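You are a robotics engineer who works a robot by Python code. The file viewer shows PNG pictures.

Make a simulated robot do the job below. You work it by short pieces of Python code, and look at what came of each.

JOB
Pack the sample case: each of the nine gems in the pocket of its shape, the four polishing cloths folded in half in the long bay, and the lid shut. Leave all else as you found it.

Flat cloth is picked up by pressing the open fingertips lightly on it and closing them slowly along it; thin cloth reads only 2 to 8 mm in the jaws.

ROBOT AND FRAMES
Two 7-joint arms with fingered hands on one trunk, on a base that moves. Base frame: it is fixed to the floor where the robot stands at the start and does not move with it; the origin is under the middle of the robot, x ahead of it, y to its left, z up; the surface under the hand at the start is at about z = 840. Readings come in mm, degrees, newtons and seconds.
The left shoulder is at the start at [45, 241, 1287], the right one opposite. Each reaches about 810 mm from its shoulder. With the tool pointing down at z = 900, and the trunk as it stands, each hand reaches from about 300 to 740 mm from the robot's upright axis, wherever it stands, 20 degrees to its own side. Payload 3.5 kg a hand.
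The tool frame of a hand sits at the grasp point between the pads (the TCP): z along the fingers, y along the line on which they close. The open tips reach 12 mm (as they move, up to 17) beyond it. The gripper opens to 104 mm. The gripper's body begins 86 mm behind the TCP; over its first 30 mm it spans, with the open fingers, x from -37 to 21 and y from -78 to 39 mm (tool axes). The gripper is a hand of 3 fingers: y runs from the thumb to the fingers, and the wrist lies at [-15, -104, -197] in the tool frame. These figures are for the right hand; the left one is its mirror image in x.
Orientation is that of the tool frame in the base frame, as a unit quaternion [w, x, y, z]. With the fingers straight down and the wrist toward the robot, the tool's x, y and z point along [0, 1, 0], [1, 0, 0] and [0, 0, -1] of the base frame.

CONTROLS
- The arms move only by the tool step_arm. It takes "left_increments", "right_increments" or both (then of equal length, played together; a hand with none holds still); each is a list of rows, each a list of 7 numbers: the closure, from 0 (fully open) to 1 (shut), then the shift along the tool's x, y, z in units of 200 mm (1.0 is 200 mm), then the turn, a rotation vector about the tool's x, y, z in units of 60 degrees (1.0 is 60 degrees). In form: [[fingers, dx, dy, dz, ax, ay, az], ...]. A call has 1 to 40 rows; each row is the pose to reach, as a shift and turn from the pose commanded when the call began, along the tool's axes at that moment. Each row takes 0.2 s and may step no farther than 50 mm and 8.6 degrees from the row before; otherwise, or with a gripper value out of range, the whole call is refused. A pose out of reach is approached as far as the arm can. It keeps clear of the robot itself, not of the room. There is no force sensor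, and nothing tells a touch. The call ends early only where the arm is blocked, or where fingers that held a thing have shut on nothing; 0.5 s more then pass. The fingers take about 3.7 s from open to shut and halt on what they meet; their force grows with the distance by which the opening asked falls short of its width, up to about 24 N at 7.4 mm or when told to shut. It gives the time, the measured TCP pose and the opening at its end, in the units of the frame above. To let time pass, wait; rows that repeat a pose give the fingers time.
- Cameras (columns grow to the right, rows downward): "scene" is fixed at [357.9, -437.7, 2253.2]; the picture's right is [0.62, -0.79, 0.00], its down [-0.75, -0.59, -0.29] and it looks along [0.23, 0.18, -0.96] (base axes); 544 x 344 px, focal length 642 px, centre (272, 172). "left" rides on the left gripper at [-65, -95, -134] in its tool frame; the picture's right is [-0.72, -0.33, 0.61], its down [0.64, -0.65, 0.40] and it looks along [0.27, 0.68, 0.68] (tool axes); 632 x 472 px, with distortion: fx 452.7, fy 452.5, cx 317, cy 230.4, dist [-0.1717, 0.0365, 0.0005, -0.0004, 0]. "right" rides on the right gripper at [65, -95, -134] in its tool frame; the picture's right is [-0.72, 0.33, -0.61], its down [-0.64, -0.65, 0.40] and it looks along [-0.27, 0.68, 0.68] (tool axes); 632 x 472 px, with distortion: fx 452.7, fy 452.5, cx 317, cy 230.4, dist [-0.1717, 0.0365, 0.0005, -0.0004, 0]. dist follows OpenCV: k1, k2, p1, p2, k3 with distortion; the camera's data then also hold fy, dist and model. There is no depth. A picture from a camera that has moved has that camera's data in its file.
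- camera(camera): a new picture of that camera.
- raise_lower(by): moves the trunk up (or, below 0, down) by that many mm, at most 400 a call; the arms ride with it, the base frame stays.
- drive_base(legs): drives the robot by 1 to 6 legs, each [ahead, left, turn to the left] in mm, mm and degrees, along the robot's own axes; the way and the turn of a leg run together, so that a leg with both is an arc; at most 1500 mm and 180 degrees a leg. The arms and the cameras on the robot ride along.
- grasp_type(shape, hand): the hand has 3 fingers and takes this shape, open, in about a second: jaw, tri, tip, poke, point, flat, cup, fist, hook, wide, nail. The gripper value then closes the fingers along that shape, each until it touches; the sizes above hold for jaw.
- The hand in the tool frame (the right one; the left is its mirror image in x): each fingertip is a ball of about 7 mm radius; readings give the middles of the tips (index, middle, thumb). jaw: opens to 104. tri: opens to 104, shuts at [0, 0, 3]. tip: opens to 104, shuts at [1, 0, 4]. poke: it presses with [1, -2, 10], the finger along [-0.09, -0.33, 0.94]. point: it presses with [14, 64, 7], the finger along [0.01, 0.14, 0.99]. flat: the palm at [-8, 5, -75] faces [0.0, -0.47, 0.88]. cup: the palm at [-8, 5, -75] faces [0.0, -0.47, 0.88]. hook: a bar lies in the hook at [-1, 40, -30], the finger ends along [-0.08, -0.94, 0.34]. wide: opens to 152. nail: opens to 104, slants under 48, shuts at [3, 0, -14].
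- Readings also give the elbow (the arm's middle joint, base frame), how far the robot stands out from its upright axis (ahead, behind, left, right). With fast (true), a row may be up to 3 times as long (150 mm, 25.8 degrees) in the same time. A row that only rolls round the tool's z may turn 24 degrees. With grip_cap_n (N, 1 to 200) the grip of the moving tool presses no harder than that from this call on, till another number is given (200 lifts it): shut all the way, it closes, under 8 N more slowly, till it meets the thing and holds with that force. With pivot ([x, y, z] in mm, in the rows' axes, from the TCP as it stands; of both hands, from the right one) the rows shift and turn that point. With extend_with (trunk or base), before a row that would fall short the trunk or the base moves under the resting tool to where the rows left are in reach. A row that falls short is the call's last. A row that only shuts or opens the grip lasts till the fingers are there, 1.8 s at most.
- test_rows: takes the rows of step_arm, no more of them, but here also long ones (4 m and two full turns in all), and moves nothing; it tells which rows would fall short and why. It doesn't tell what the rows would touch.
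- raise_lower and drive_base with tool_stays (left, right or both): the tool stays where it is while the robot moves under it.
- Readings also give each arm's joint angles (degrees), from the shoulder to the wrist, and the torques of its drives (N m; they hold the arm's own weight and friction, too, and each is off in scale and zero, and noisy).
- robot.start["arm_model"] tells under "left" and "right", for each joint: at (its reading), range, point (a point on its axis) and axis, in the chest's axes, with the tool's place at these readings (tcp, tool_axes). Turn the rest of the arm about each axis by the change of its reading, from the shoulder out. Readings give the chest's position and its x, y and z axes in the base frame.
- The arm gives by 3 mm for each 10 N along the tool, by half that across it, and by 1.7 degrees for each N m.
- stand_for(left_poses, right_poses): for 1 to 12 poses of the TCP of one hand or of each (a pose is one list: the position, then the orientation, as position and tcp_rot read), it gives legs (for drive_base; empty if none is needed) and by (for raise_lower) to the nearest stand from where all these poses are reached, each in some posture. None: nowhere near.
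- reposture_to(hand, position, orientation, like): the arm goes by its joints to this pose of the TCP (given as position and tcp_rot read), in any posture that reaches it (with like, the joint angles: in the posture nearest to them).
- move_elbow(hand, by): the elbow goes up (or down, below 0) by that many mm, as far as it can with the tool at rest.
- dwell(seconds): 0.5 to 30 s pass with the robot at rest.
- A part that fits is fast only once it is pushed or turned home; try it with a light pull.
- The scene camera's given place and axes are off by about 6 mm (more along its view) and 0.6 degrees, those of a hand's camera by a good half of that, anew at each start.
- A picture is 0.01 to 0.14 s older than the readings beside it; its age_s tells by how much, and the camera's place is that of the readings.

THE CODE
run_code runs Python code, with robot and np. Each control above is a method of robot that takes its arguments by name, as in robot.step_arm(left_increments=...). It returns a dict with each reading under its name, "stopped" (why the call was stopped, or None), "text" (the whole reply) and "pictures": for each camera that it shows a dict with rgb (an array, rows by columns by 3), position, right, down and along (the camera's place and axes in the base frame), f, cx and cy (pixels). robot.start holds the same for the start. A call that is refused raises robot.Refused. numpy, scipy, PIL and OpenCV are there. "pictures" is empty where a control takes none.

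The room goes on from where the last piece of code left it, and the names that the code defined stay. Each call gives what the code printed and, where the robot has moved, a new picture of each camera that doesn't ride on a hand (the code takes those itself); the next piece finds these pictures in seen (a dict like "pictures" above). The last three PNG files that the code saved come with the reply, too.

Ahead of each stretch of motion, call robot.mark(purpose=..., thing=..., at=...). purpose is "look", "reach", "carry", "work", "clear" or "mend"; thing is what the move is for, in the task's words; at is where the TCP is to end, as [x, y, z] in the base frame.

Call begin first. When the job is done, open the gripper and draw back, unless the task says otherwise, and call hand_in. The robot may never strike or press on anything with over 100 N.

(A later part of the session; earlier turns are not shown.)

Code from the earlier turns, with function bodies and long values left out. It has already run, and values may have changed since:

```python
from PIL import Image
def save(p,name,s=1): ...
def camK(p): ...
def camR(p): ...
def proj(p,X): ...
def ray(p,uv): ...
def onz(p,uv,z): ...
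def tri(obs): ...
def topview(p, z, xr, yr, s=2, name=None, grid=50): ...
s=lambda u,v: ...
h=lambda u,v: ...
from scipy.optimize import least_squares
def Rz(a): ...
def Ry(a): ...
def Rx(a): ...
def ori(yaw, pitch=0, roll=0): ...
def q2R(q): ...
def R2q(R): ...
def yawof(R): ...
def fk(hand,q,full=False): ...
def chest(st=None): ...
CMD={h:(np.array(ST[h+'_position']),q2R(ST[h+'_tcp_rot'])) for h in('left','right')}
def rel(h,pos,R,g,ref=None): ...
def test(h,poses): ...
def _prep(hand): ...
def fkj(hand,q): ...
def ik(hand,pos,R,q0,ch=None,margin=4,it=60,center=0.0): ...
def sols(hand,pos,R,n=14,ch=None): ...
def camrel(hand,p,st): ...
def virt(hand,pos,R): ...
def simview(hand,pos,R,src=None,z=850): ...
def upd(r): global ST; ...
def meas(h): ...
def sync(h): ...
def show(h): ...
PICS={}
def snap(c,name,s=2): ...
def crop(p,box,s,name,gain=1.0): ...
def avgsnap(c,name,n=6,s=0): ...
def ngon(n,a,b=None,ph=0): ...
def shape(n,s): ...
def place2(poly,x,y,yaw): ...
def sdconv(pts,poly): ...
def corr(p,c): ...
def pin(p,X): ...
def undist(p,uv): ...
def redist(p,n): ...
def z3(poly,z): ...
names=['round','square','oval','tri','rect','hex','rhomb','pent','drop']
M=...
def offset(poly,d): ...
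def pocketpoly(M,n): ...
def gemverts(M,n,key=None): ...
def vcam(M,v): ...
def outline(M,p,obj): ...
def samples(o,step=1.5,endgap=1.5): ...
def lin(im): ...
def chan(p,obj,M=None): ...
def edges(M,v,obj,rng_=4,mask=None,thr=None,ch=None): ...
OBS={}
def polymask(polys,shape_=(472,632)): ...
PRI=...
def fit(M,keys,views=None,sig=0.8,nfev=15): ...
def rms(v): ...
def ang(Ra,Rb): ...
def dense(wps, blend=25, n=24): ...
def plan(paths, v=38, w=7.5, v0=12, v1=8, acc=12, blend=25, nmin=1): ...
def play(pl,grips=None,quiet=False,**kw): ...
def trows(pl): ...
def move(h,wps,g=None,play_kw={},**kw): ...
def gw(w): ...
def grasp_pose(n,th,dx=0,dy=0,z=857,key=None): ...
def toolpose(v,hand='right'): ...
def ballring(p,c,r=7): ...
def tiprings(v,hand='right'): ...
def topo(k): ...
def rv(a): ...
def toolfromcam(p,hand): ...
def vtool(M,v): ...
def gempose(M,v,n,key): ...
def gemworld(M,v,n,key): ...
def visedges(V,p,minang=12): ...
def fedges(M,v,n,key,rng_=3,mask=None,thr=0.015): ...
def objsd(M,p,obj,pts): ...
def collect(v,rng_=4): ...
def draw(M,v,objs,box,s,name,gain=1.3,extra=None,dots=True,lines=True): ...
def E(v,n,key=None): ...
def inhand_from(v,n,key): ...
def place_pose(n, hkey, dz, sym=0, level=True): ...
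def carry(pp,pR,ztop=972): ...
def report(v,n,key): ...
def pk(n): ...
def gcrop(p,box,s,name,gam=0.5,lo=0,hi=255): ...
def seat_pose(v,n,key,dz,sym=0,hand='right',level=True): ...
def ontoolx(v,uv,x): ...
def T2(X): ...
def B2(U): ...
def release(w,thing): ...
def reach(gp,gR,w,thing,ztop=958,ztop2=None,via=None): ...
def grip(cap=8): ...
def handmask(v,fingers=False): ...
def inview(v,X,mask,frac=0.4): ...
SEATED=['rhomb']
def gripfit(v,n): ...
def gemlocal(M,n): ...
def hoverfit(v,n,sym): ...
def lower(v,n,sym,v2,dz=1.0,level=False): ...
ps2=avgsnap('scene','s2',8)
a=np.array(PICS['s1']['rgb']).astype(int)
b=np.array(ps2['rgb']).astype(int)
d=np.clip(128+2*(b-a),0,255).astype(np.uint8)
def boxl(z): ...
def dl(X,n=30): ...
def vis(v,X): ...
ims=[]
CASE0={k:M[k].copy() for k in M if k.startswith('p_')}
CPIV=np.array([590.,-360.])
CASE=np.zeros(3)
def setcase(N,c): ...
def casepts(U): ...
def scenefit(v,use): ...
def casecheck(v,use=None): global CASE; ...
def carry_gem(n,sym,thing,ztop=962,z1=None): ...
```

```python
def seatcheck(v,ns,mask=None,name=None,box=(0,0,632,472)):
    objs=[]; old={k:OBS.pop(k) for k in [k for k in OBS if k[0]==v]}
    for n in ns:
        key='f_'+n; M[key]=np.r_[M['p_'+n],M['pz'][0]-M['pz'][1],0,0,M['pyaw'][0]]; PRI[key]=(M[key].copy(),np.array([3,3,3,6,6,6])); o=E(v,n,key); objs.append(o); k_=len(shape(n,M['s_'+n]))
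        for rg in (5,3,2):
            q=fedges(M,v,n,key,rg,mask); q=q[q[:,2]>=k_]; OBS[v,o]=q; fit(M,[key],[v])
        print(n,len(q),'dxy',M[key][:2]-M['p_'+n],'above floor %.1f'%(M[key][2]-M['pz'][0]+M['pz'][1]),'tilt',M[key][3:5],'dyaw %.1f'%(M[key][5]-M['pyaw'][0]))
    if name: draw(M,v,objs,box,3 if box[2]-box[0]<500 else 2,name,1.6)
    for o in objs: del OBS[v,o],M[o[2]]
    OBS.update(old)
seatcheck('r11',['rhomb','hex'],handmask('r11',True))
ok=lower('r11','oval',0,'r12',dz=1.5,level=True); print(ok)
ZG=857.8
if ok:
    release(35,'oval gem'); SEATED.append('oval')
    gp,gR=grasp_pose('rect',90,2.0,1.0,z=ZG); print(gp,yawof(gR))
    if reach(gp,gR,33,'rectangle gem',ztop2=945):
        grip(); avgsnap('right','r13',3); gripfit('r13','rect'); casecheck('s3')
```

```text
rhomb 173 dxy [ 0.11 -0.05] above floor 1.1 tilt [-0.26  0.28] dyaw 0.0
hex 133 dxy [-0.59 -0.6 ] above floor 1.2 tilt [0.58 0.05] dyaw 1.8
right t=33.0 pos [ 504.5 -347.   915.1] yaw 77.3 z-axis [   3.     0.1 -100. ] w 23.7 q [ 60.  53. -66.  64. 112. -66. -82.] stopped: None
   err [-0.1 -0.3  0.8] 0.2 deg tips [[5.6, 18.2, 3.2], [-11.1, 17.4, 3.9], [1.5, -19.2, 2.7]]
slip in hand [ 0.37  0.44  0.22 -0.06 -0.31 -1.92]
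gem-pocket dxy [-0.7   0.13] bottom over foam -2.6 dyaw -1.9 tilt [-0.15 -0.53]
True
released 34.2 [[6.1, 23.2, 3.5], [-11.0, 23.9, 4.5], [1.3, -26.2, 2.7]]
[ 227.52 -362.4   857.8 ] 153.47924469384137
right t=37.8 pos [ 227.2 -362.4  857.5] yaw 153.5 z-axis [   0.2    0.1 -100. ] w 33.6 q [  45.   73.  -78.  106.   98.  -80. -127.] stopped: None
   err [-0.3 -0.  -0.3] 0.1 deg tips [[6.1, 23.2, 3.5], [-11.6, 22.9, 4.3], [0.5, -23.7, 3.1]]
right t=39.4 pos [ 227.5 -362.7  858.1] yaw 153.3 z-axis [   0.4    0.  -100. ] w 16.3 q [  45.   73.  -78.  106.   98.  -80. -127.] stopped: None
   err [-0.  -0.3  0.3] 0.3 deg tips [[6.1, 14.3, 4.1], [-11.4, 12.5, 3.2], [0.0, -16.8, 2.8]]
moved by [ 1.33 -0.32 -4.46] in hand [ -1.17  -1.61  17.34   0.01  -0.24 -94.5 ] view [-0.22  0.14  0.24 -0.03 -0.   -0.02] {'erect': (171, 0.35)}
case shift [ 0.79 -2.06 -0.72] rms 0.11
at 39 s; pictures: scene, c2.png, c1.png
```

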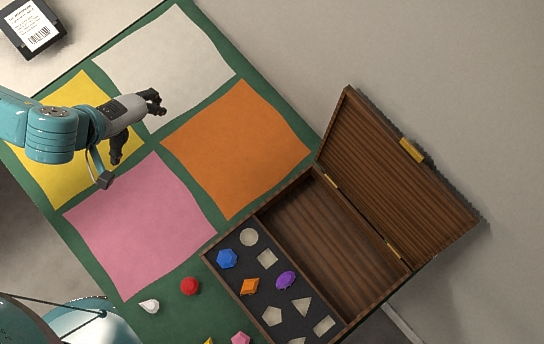

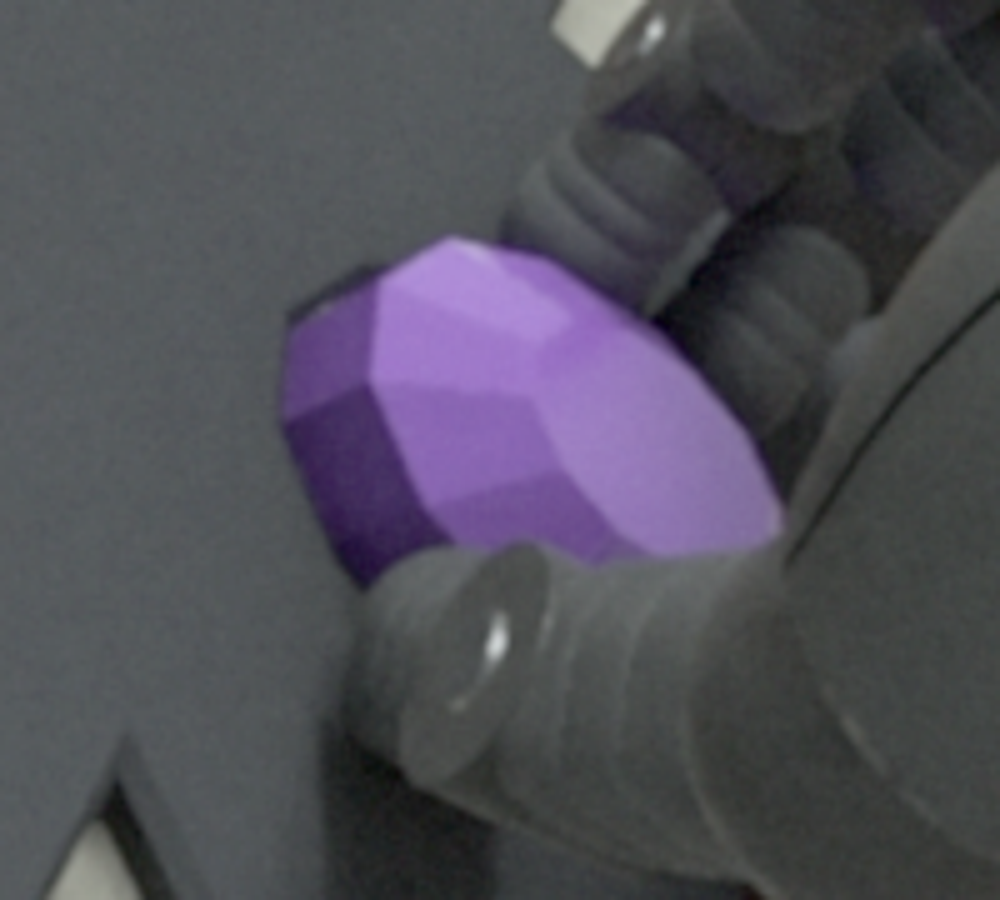

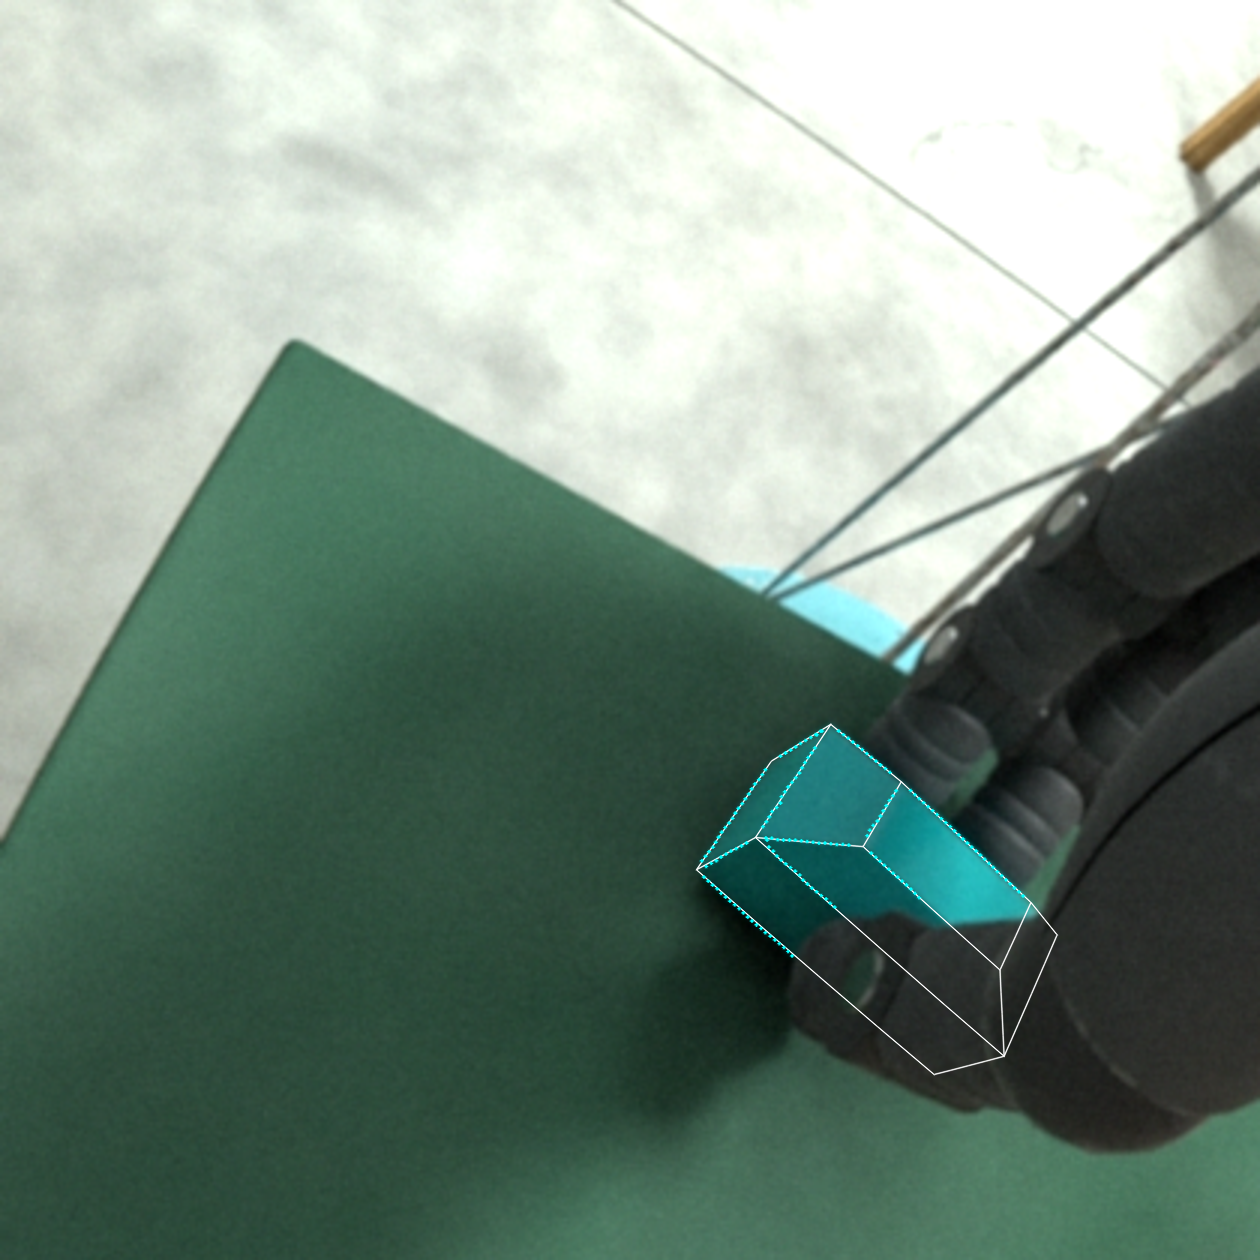

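```python
save(PICS['r13'],'c3.png',2)
if carry_gem('rect',0,'rectangle gem'):
    avgsnap('right','r14',4); hoverfit('r14','rect',0); seatcheck('r14',['oval'],handmask('r14',True))
```

```text
[ 480.78 -463.4   924.47] 81.96235046663578
right t=43.2 pos [ 480.8 -463.1  924.6] yaw 82.1 z-axis [  -0.    -0.4 -100. ] w 15.4 q [  64.   51.  -64.   36.  114.  -85. -106.] stopped: None
   err [0.  0.3 0.1] 0.1 deg tips [[6.6, 13.3, 2.7], [-11.2, 12.5, 4.1], [0.5, -18.0, 3.6]]
in hand [ -1.32  -2.14  17.23   0.37  -1.86 -93.  ] view [ 0.63 -0.65  0.28 -0.02  0.08 -0.04] {'pround': (53, 0.54), 'psquare': (56, 0.53), 'ptri': (63, 0.1), 'ppent': (127, 0.28), 'pdrop': (169, 0.45), 'erect': (170, 0.31)}
gem-pocket dxy [0.93 1.08] bottom over foam 6.7 dyaw 1.8 tilt [ 0.23 -1.59]
oval 57 dxy [0.39 1.39] above floor 0.3 tilt [ 0.65 -1.3 ] dyaw -0.6
at 43 s; pictures: scene, c3.png, c1.png
```

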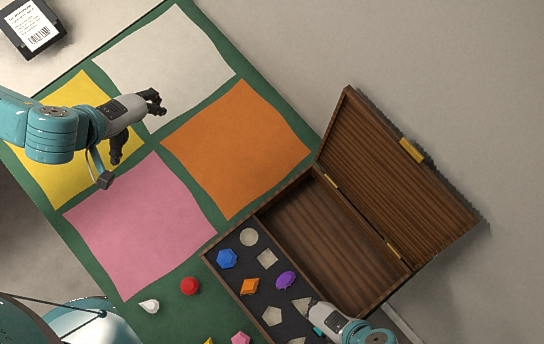

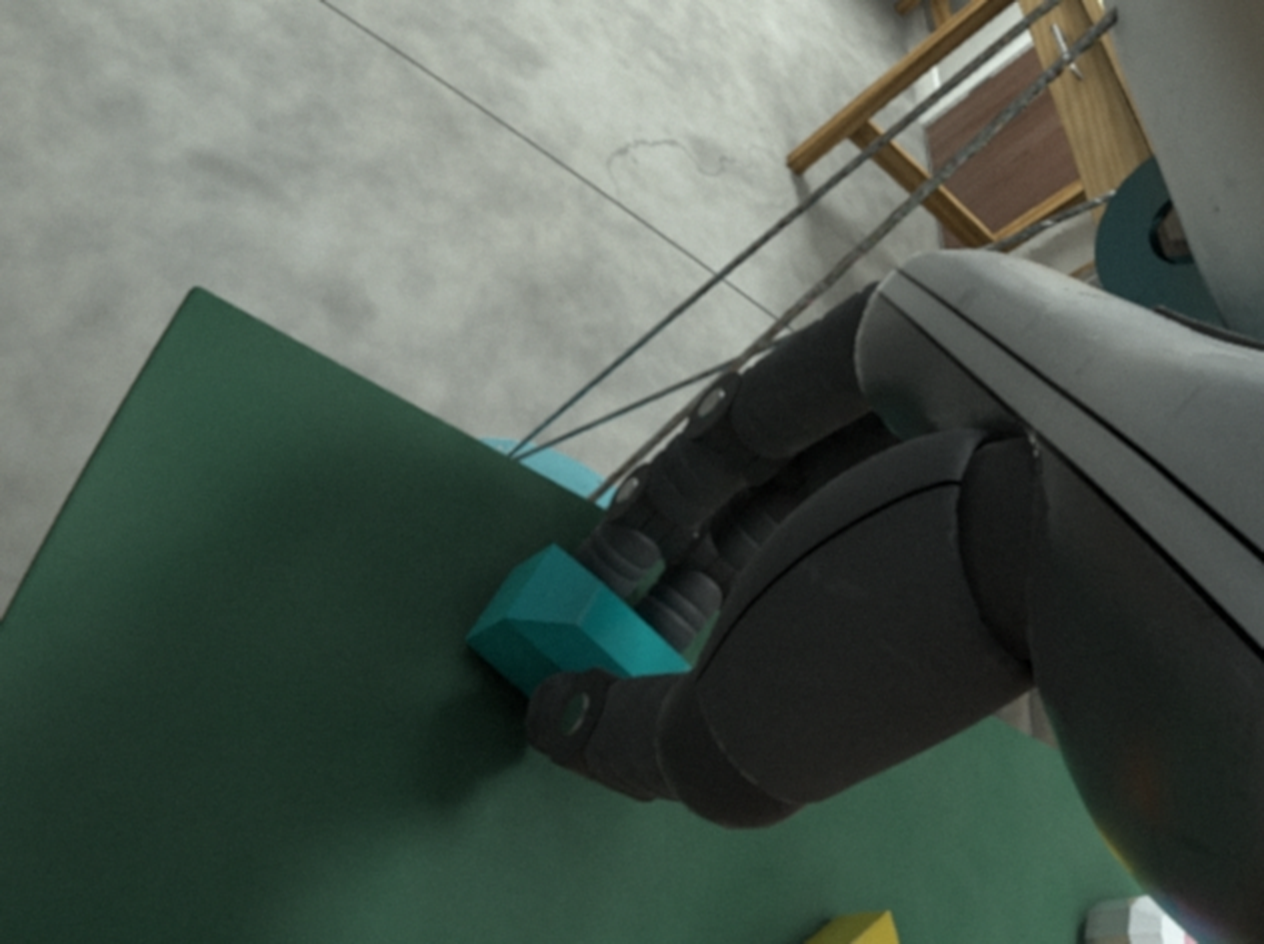

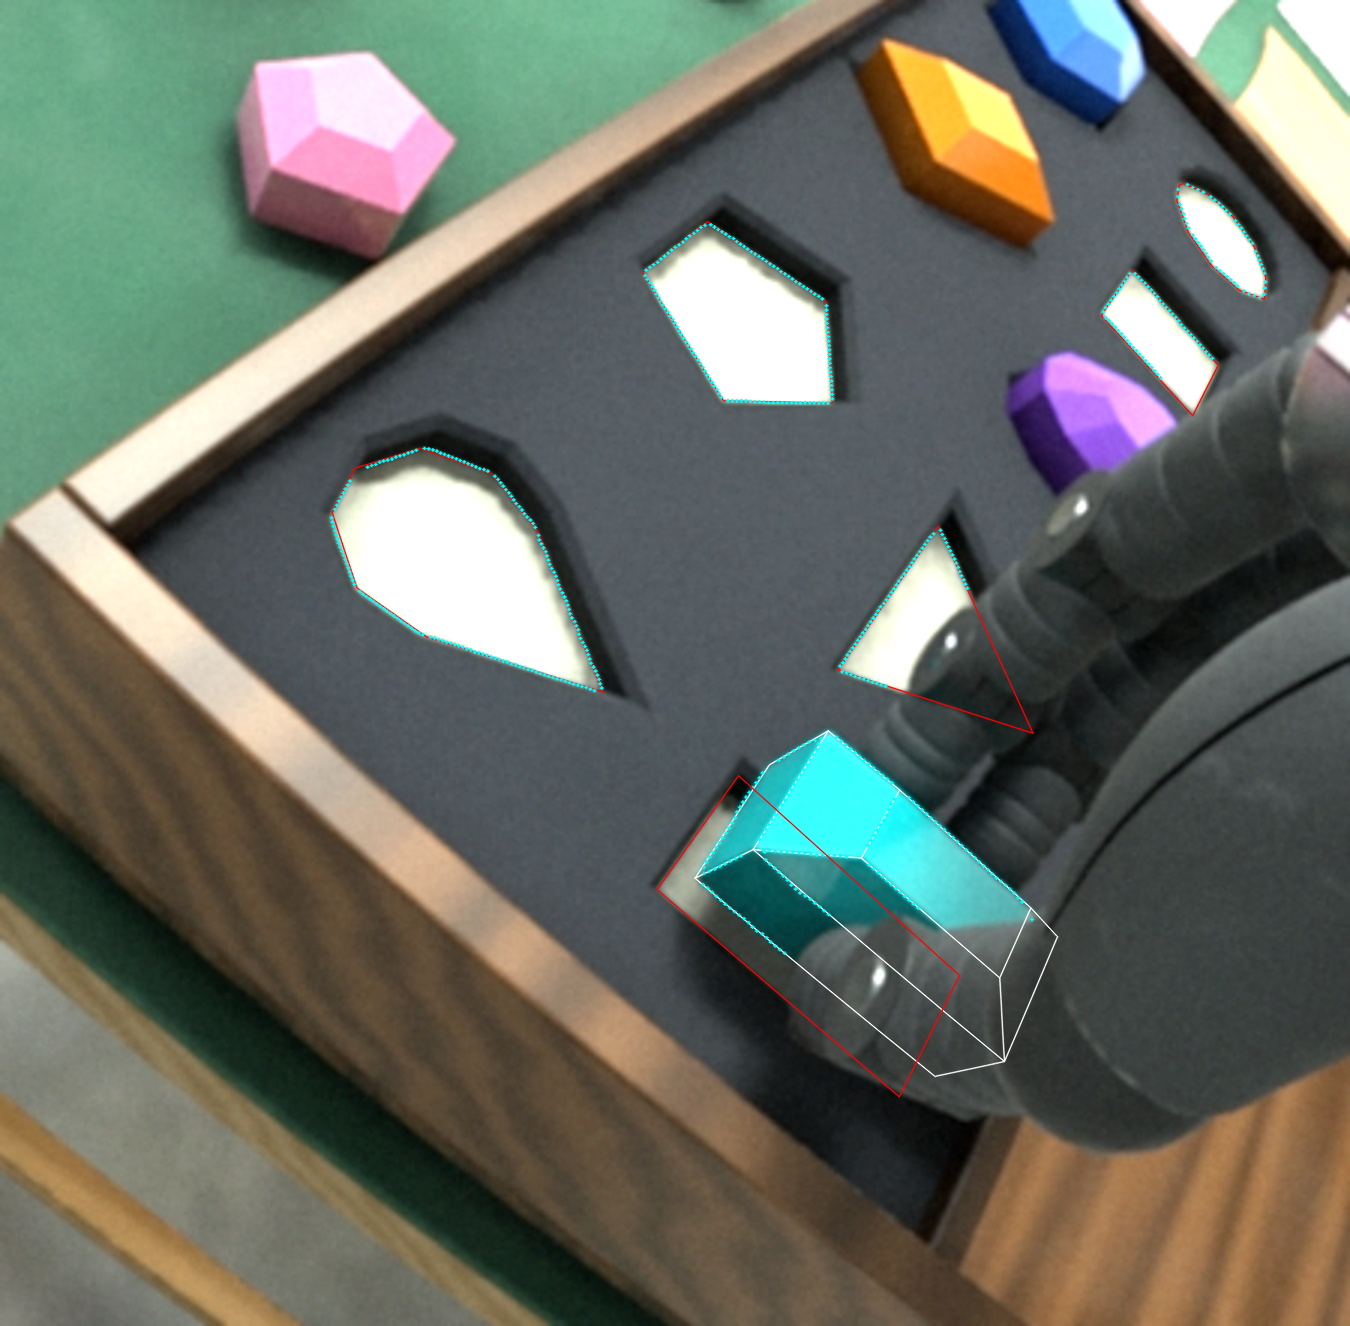

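```python
ok=lower('r14','rect',0,'r15',dz=1.5,level=False); print(ok)
if ok:
    release(26,'rectangle gem'); SEATED.append('rect')
    gp,gR=grasp_pose('tri',120,2.5,3.4,z=ZG); print(gp,yawof(gR))
    if reach(gp,gR,47,'triangle gem',ztop2=945):
        grip(); avgsnap('right','r16',3); M['g_tri'][2]+=120; gripfit('r16','tri'); casecheck('s4')
```

```text
right t=44.0 pos [ 479.7 -464.4  915. ] yaw 80.0 z-axis [   0.2   -0.4 -100. ] w 15.4 q [  62.   51.  -63.   36.  114.  -83. -105.] stopped: None
   err [-0.2  0.   0.6] 0.2 deg tips [[6.6, 13.3, 2.7], [-11.2, 12.5, 4.1], [0.5, -18.0, 3.6]]
slip in hand [-0.32  0.55  0.09 -0.71 -1.09  0.09]
gem-pocket dxy [0.2 0.3] bottom over foam -3.0 dyaw -0.3 tilt [-0.73 -2.54]
True
released 25.9 [[5.6, 18.4, 4.0], [-11.6, 18.5, 3.9], [0.0, -22.9, 3.0]]
[ 301.   -295.49  857.8 ] 24.819809848660185
right t=48.5 pos [ 300.6 -295.8  857.6] yaw 24.7 z-axis [  -0.2   -0.3 -100. ] w 45.4 q [ 34.  81. -84. 128.   4. -32.  66.] stopped: None
   err [-0.4 -0.3 -0.2] 0.2 deg tips [[6.6, 29.7, 4.0], [-10.5, 30.0, 3.5], [0.5, -30.4, 3.2]]
right t=50.8 pos [ 300.7 -295.8  858.2] yaw 24.7 z-axis [  -0.2   -0.3 -100. ] w 21.1 q [ 34.  81. -84. 128.   4. -32.  66.] stopped: None
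   err [-0.3 -0.3  0.4] 0.2 deg tips [[5.7, 12.8, 4.4], [-11.4, 20.1, 3.8], [-0.3, -21.7, 2.9]]
moved by [-0.07 -1.54 -1.86] in hand [-3.36 -3.81 17.83  0.14 -0.32 -1.76] view [ 0.45  0.52 -0.02  0.04 -0.   -0.02] {'eround': (188, 0.45), 'edrop': (211, 0.75), 'etri': (157, 0.44)}
case shift [ 0.98 -1.52 -0.42] rms 0.11
at 51 s; pictures: scene, c2.png, c1.png
```

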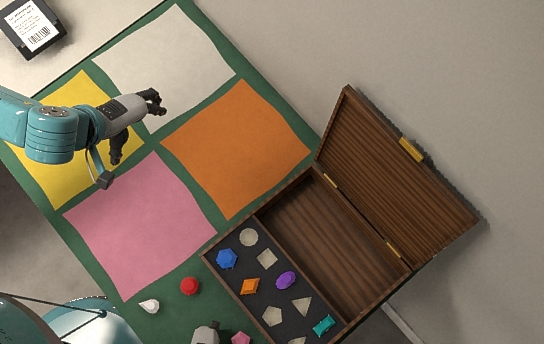

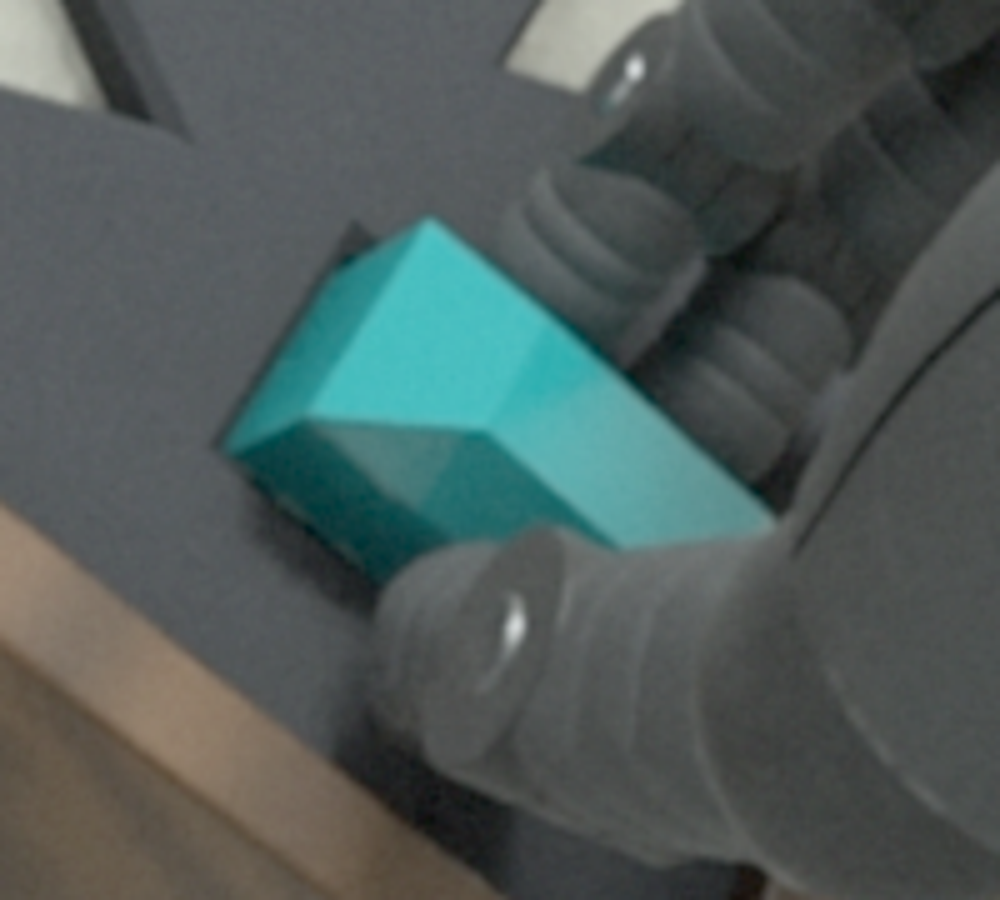

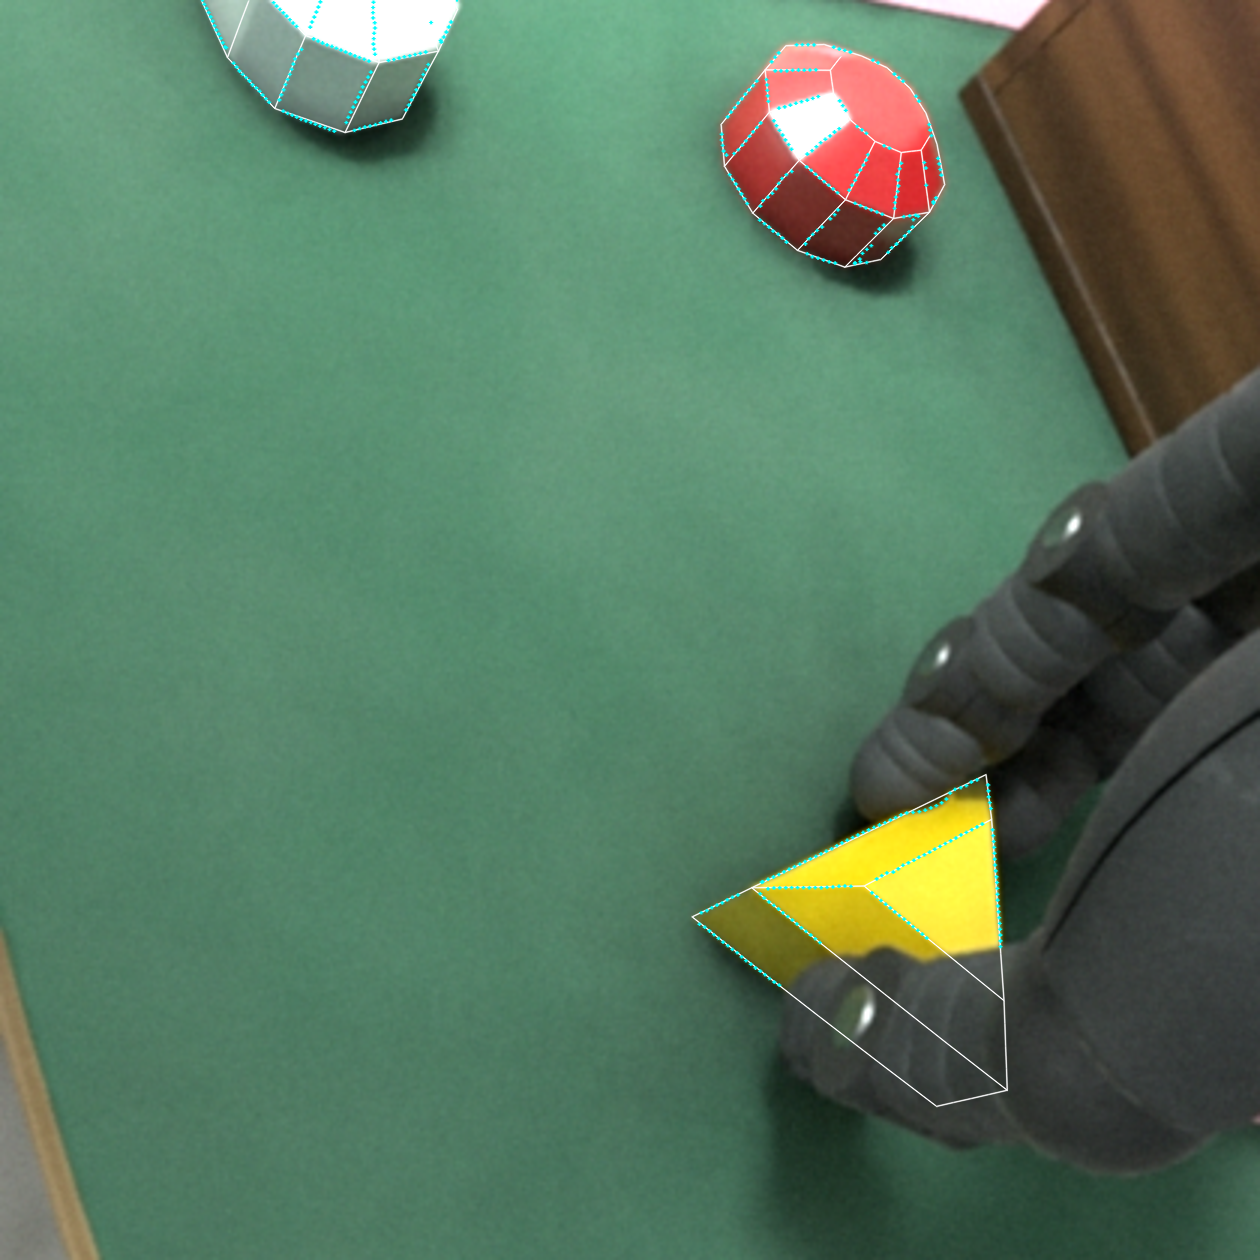

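```python
if carry_gem('tri',0,'triangle gem'):
    avgsnap('right','r17',4); hoverfit('r17','tri',0); seatcheck('r17',['oval','rhomb'],handmask('r17',True))
```

```text
[ 493.69 -401.8   924.93] -10.47305813692375
right t=53.9 pos [ 493.7 -401.9  925. ] yaw -10.6 z-axis [  -0.9   -0.2 -100. ] w 22.1 q [ 54.  70. -72. 101.  41. -50.  58.] stopped: None
   err [ 0.  -0.1  0.1] 0.2 deg tips [[5.7, 12.8, 4.4], [-10.9, 19.0, 2.8], [-1.1, -21.6, 3.0]]
in hand [-3.77 -3.5  17.42 -0.56 -0.96 -0.34] view [ 0.82  0.26 -0.2  -0.14 -0.05  0.  ] {'psquare': (186, 0.31), 'ppent': (102, 0.12), 'etri': (156, 0.36)}
gem-pocket dxy [ 0.4  -0.34] bottom over foam 7.3 dyaw 1.6 tilt [-0.39  0.9 ]
oval 204 dxy [-0.92 -0.38] above floor 1.1 tilt [-0.05  0.03] dyaw -0.5
rhomb 92 dxy [ 0.72 -0.08] above floor -0.1 tilt [ 0.24 -1.31] dyaw 0.2
at 54 s; pictures: scene, c1.png
```

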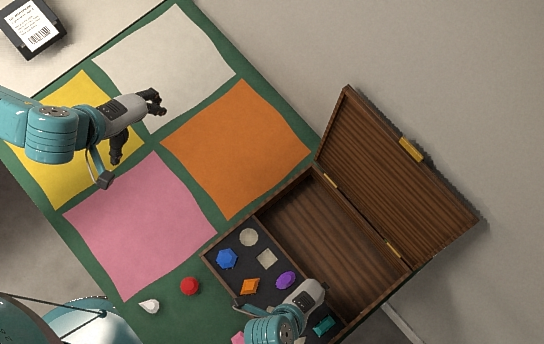

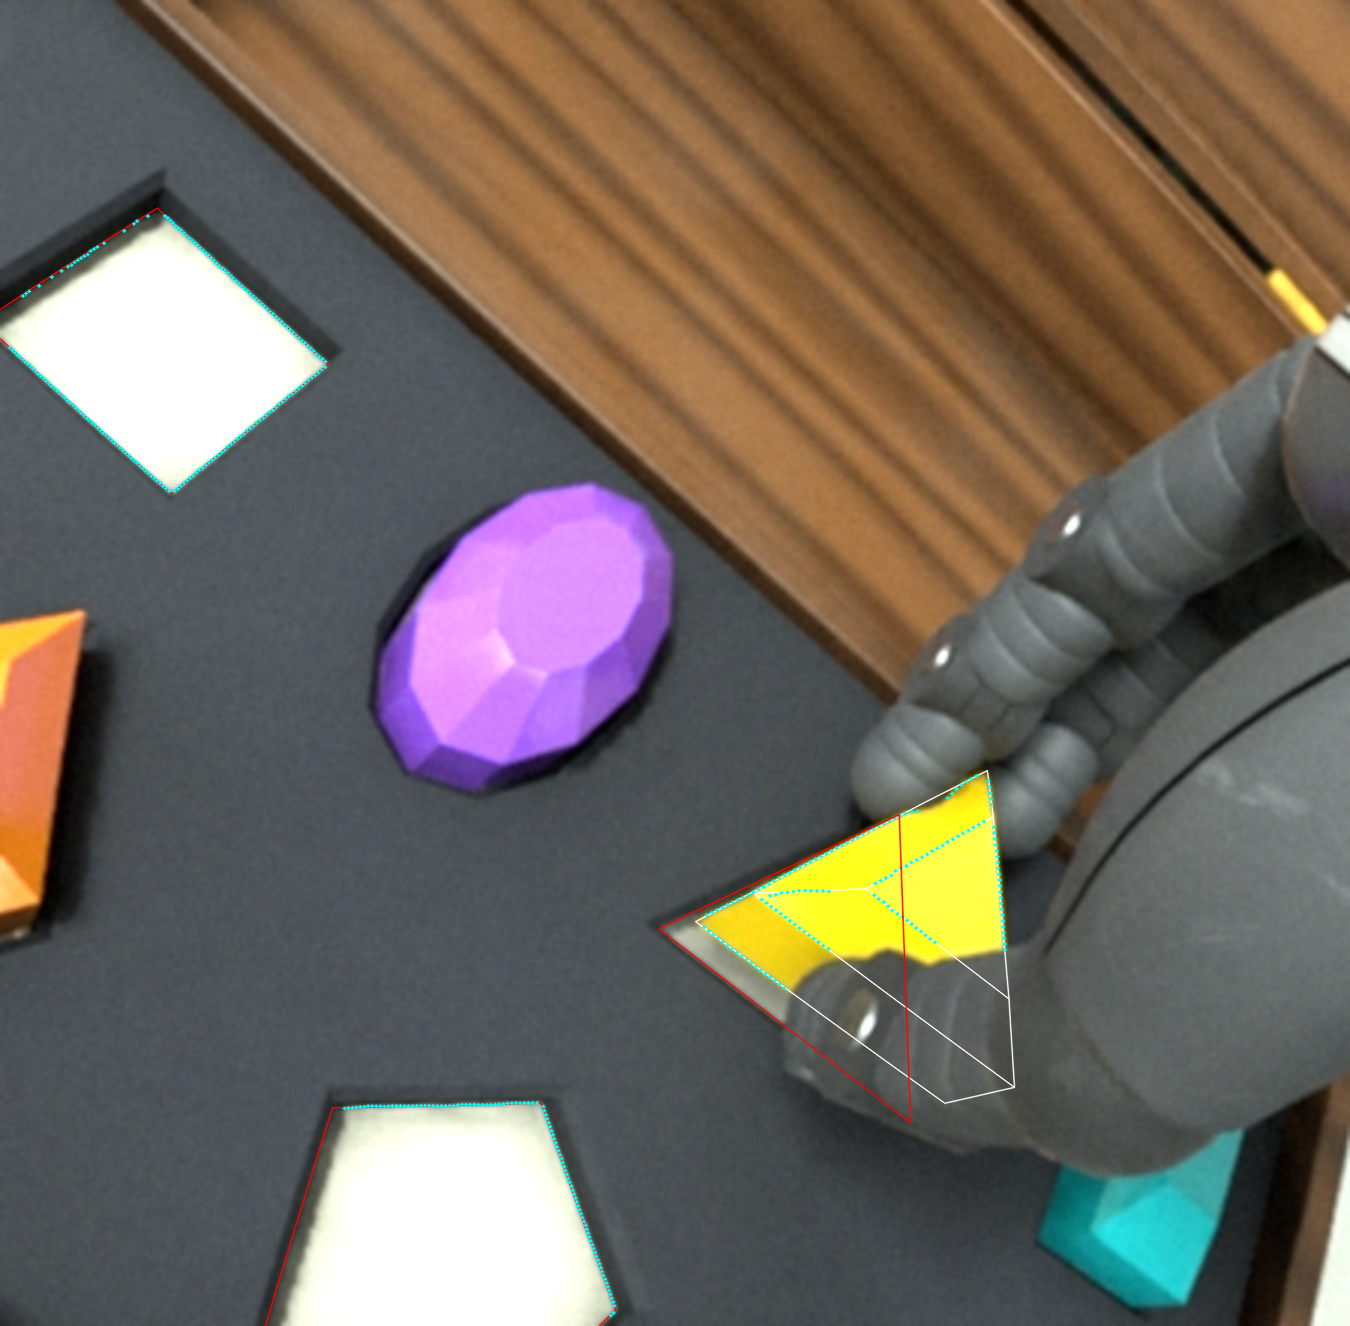

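```python
ok=lower('r17','tri',0,'r18',dz=1.5,level=False); print(ok)
if ok:
    release(36,'triangle gem'); SEATED.append('tri')
    gp,gR=grasp_pose('drop',-61,1.5,0.5,z=ZG); print(gp,yawof(gR))
    if reach(gp,gR,42,'teardrop gem',ztop2=930):
        grip(); avgsnap('right','r19',3); gripfit('r19','drop'); casecheck('s5')
```

```text
right t=54.9 pos [ 493.2 -401.7  915.2] yaw -11.7 z-axis [  -0.9   -0.2 -100. ] w 21.1 q [ 53.  69. -72. 100.  39. -49.  61.] stopped: None
   err [-0.2 -0.1  1. ] 0.4 deg tips [[5.7, 12.8, 4.4], [-10.9, 19.0, 2.8], [-1.1, -21.6, 3.0]]
slip in hand [ 0.36  0.06 -0.06 -0.1  -0.76 -0.74]
gem-pocket dxy [0.01 0.24] bottom over foam -2.3 dyaw -0.4 tilt [-1.12  1.13]
True
released 37.4 [[6.2, 27.8, 4.6], [-10.9, 27.4, 4.8], [-0.2, -24.0, 2.9]]
[ 294.74 -148.63  857.8 ] 55.64297239171121
right t=60.1 pos [ 294.7 -148.6  857.5] yaw 55.4 z-axis [  -0.1   -0.2 -100. ] w 41.3 q [ 42.  60. -86. 128.  26. -40.  28.] stopped: None
   err [-0.   0.  -0.3] 0.2 deg tips [[6.2, 27.8, 4.6], [-10.9, 27.4, 4.8], [0.3, -29.1, 3.1]]
right t=61.5 pos [ 294.7 -148.7  857.7] yaw 55.4 z-axis [  -0.1   -0.2 -100. ] w 25.0 q [ 42.  60. -86. 128.  26. -40.  28.] stopped: None
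   err [-0.  -0.1 -0.1] 0.2 deg tips [[5.8, 18.8, 4.2], [-11.4, 17.6, 4.4], [0.3, -20.8, 3.2]]
moved by [0.27 0.15 2.18] in hand [-1.41 -0.77 16.91  0.01 -0.22 63.34] view [-0.19  0.13  0.21  0.01  0.02  0.  ] {'edrop': (179, 0.41)}
case shift [ 1.56 -0.77 -0.26] rms 0.11
at 62 s; pictures: scene, c2.png, c1.png
```

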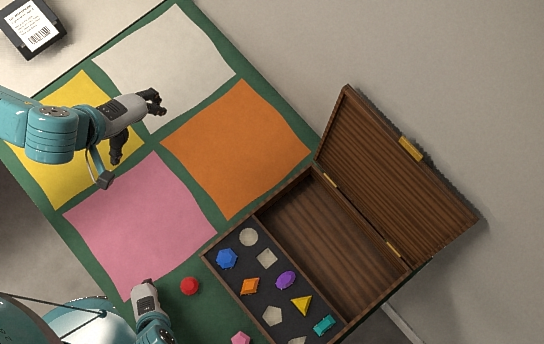

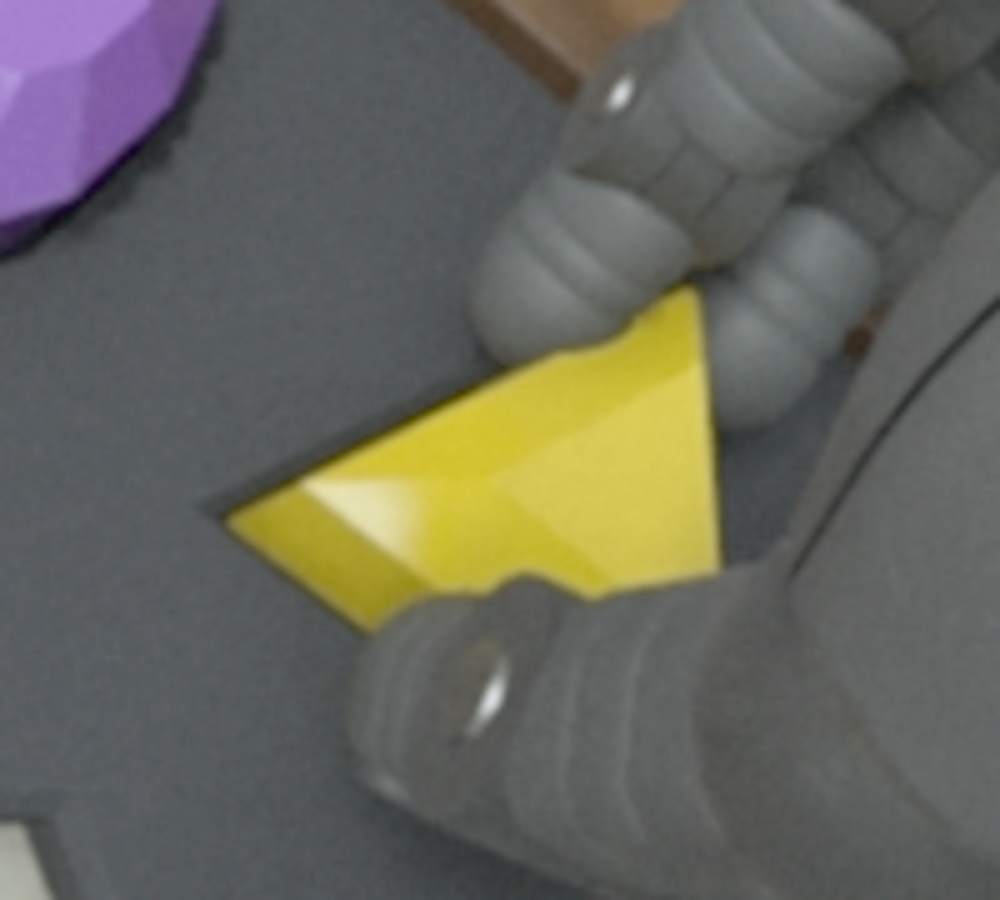

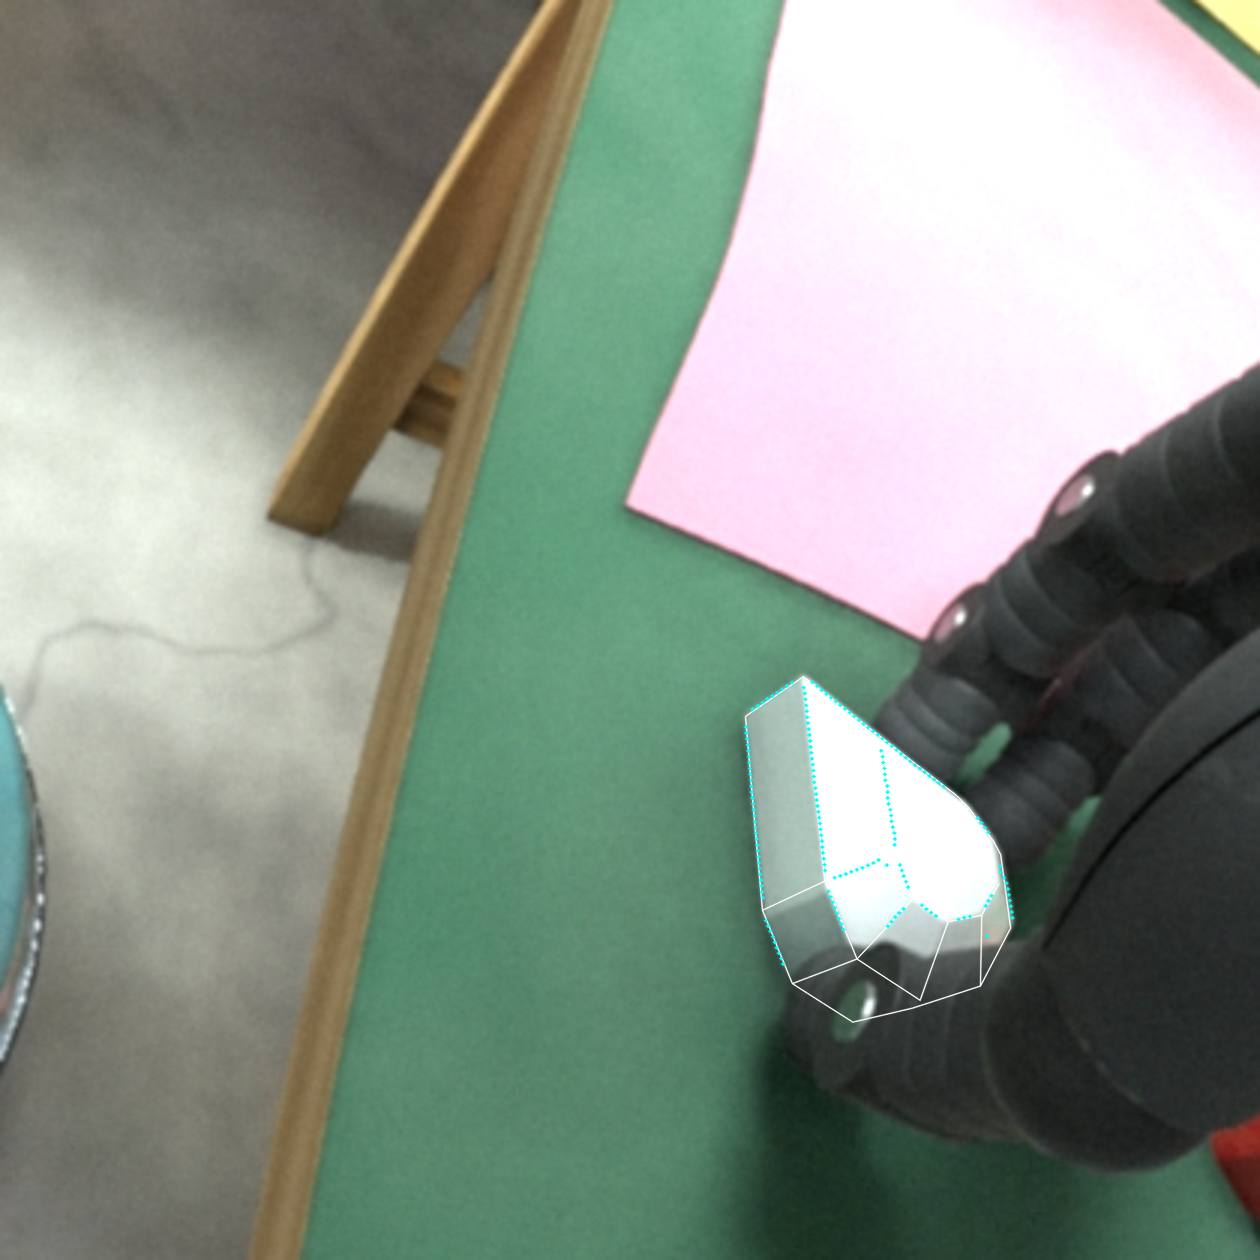

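```python
if carry_gem('drop',0,'teardrop gem',ztop=958,z1=932):
    avgsnap('right','r20',4); hoverfit('r20','drop',0); seatcheck('r20',['tri','rect'],handmask('r20',True))
```

```text
[ 413.82 -442.2   924.05] -75.41630878437938
right t=66.8 pos [ 414.  -442.5  923.9] yaw -75.2 z-axis [   0.1    0.6 -100. ] w 23.0 q [ 45.  66. -63. 110.  34. -96. 118.] stopped: None
   err [ 0.2 -0.3 -0.1] 0.3 deg tips [[5.8, 18.8, 4.2], [-11.4, 17.6, 4.4], [0.3, -20.8, 3.2]]
in hand [-1.66 -0.9  16.94 -1.83  0.34 63.6 ] view [ 0.95 -0.03  0.11 -0.01 -0.06  0.03] {'ppent': (198, 0.11), 'edrop': (166, 0.59)}
gem-pocket dxy [-0.51  0.39] bottom over foam 6.5 dyaw 0.6 tilt [ 1.96 -0.2 ]
tri 185 dxy [0.93 0.12] above floor -1.8 tilt [2.61 0.8 ] dyaw 0.7
rect 167 dxy [-0.93  1.21] above floor 2.3 tilt [0.03 0.12] dyaw -1.2
at 67 s; pictures: scene, c1.png
```

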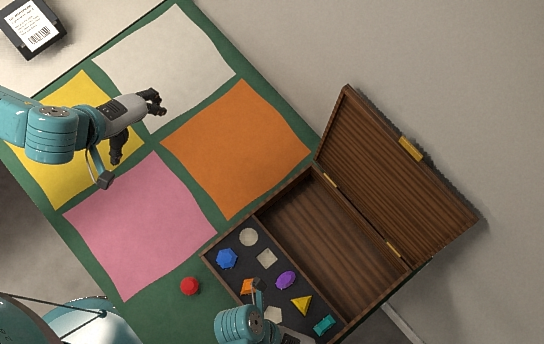

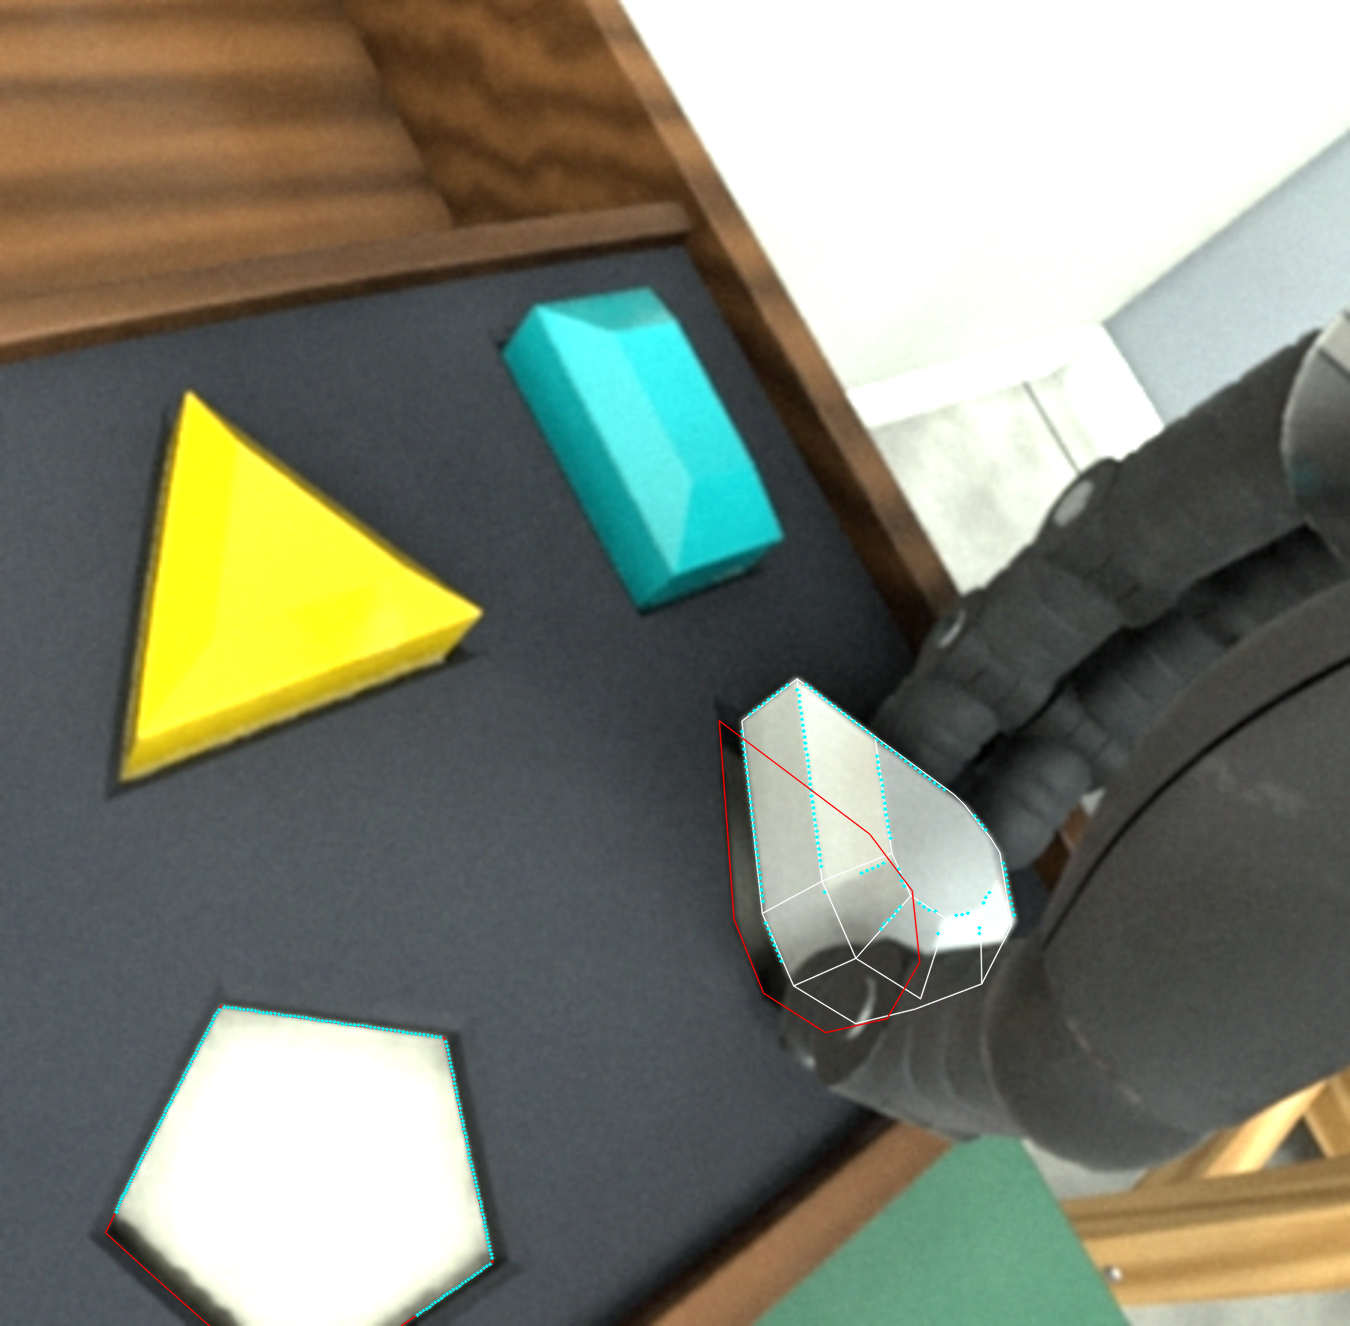

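```python
ok=lower('r20','drop',0,'r21',dz=1.3,level=False); print(ok)
if ok:
    release(34,'teardrop gem'); SEATED.append('drop')
    M['g_pent'][2]-=144
    gp,gR=grasp_pose('pent',0,2.0,0.8,z=ZG); print(gp,yawof(gR))
    if reach(gp,gR,50,'pentagon gem',ztop=955,ztop2=955):
        grip(); avgsnap('right','r22',3); gripfit('r22','pent'); casecheck('s6')
```

```text
right t=67.7 pos [ 414.2 -443.1  915.2] yaw -76.0 z-axis [   0.1    0.4 -100. ] w 22.4 q [ 44.  65. -63. 108.  33. -96. 119.] stopped: None
   err [-0.1 -0.5  1.2] 0.1 deg tips [[5.8, 18.8, 4.2], [-11.8, 17.4, 3.5], [0.3, -20.8, 3.2]]
slip in hand [-0.81  1.12  0.81  0.29 -1.54  0.39]
gem-pocket dxy [-0.66 -1.48] bottom over foam -2.9 dyaw 0.1 tilt [1.15 1.31]
True
released 35.8 [[6.1, 27.8, 4.0], [-11.7, 24.2, 4.4], [-0.7, -26.9, 3.6]]
[ 355.54 -346.64  857.8 ] -103.36060834311955
right t=71.9 pos [ 355.  -347.4  857.5] yaw -103.4 z-axis [   0.4   -0.2 -100. ] w 48.0 q [  57.   50.  -90.  106.   49. -106.  165.] stopped: None
   err [-0.5 -0.8 -0.3] 0.3 deg tips [[6.3, 32.5, 4.1], [-10.2, 32.2, 4.2], [0.1, -33.2, 3.1]]
right t=73.6 pos [ 355.1 -347.2  857.8] yaw -103.4 z-axis [   0.4   -0.  -100. ] w 30.1 q [  57.   50.  -89.  106.   49. -106.  165.] stopped: None
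   err [-0.4 -0.6  0. ] 0.2 deg tips [[6.2, 20.8, 4.8], [-11.5, 21.5, 4.7], [0.0, -23.0, 2.8]]
moved by [-0.02 -0.05 -1.95] in hand [-1.77  0.13 17.63 -0.16  0.03 -1.98] view [ 0.05 -0.04 -0.06 -0.02 -0.03  0.  ] {'epent': (177, 0.53)}
case shift [2.8  0.81 0.54] rms 0.11
at 74 s; pictures: scene, c2.png, c1.png
```

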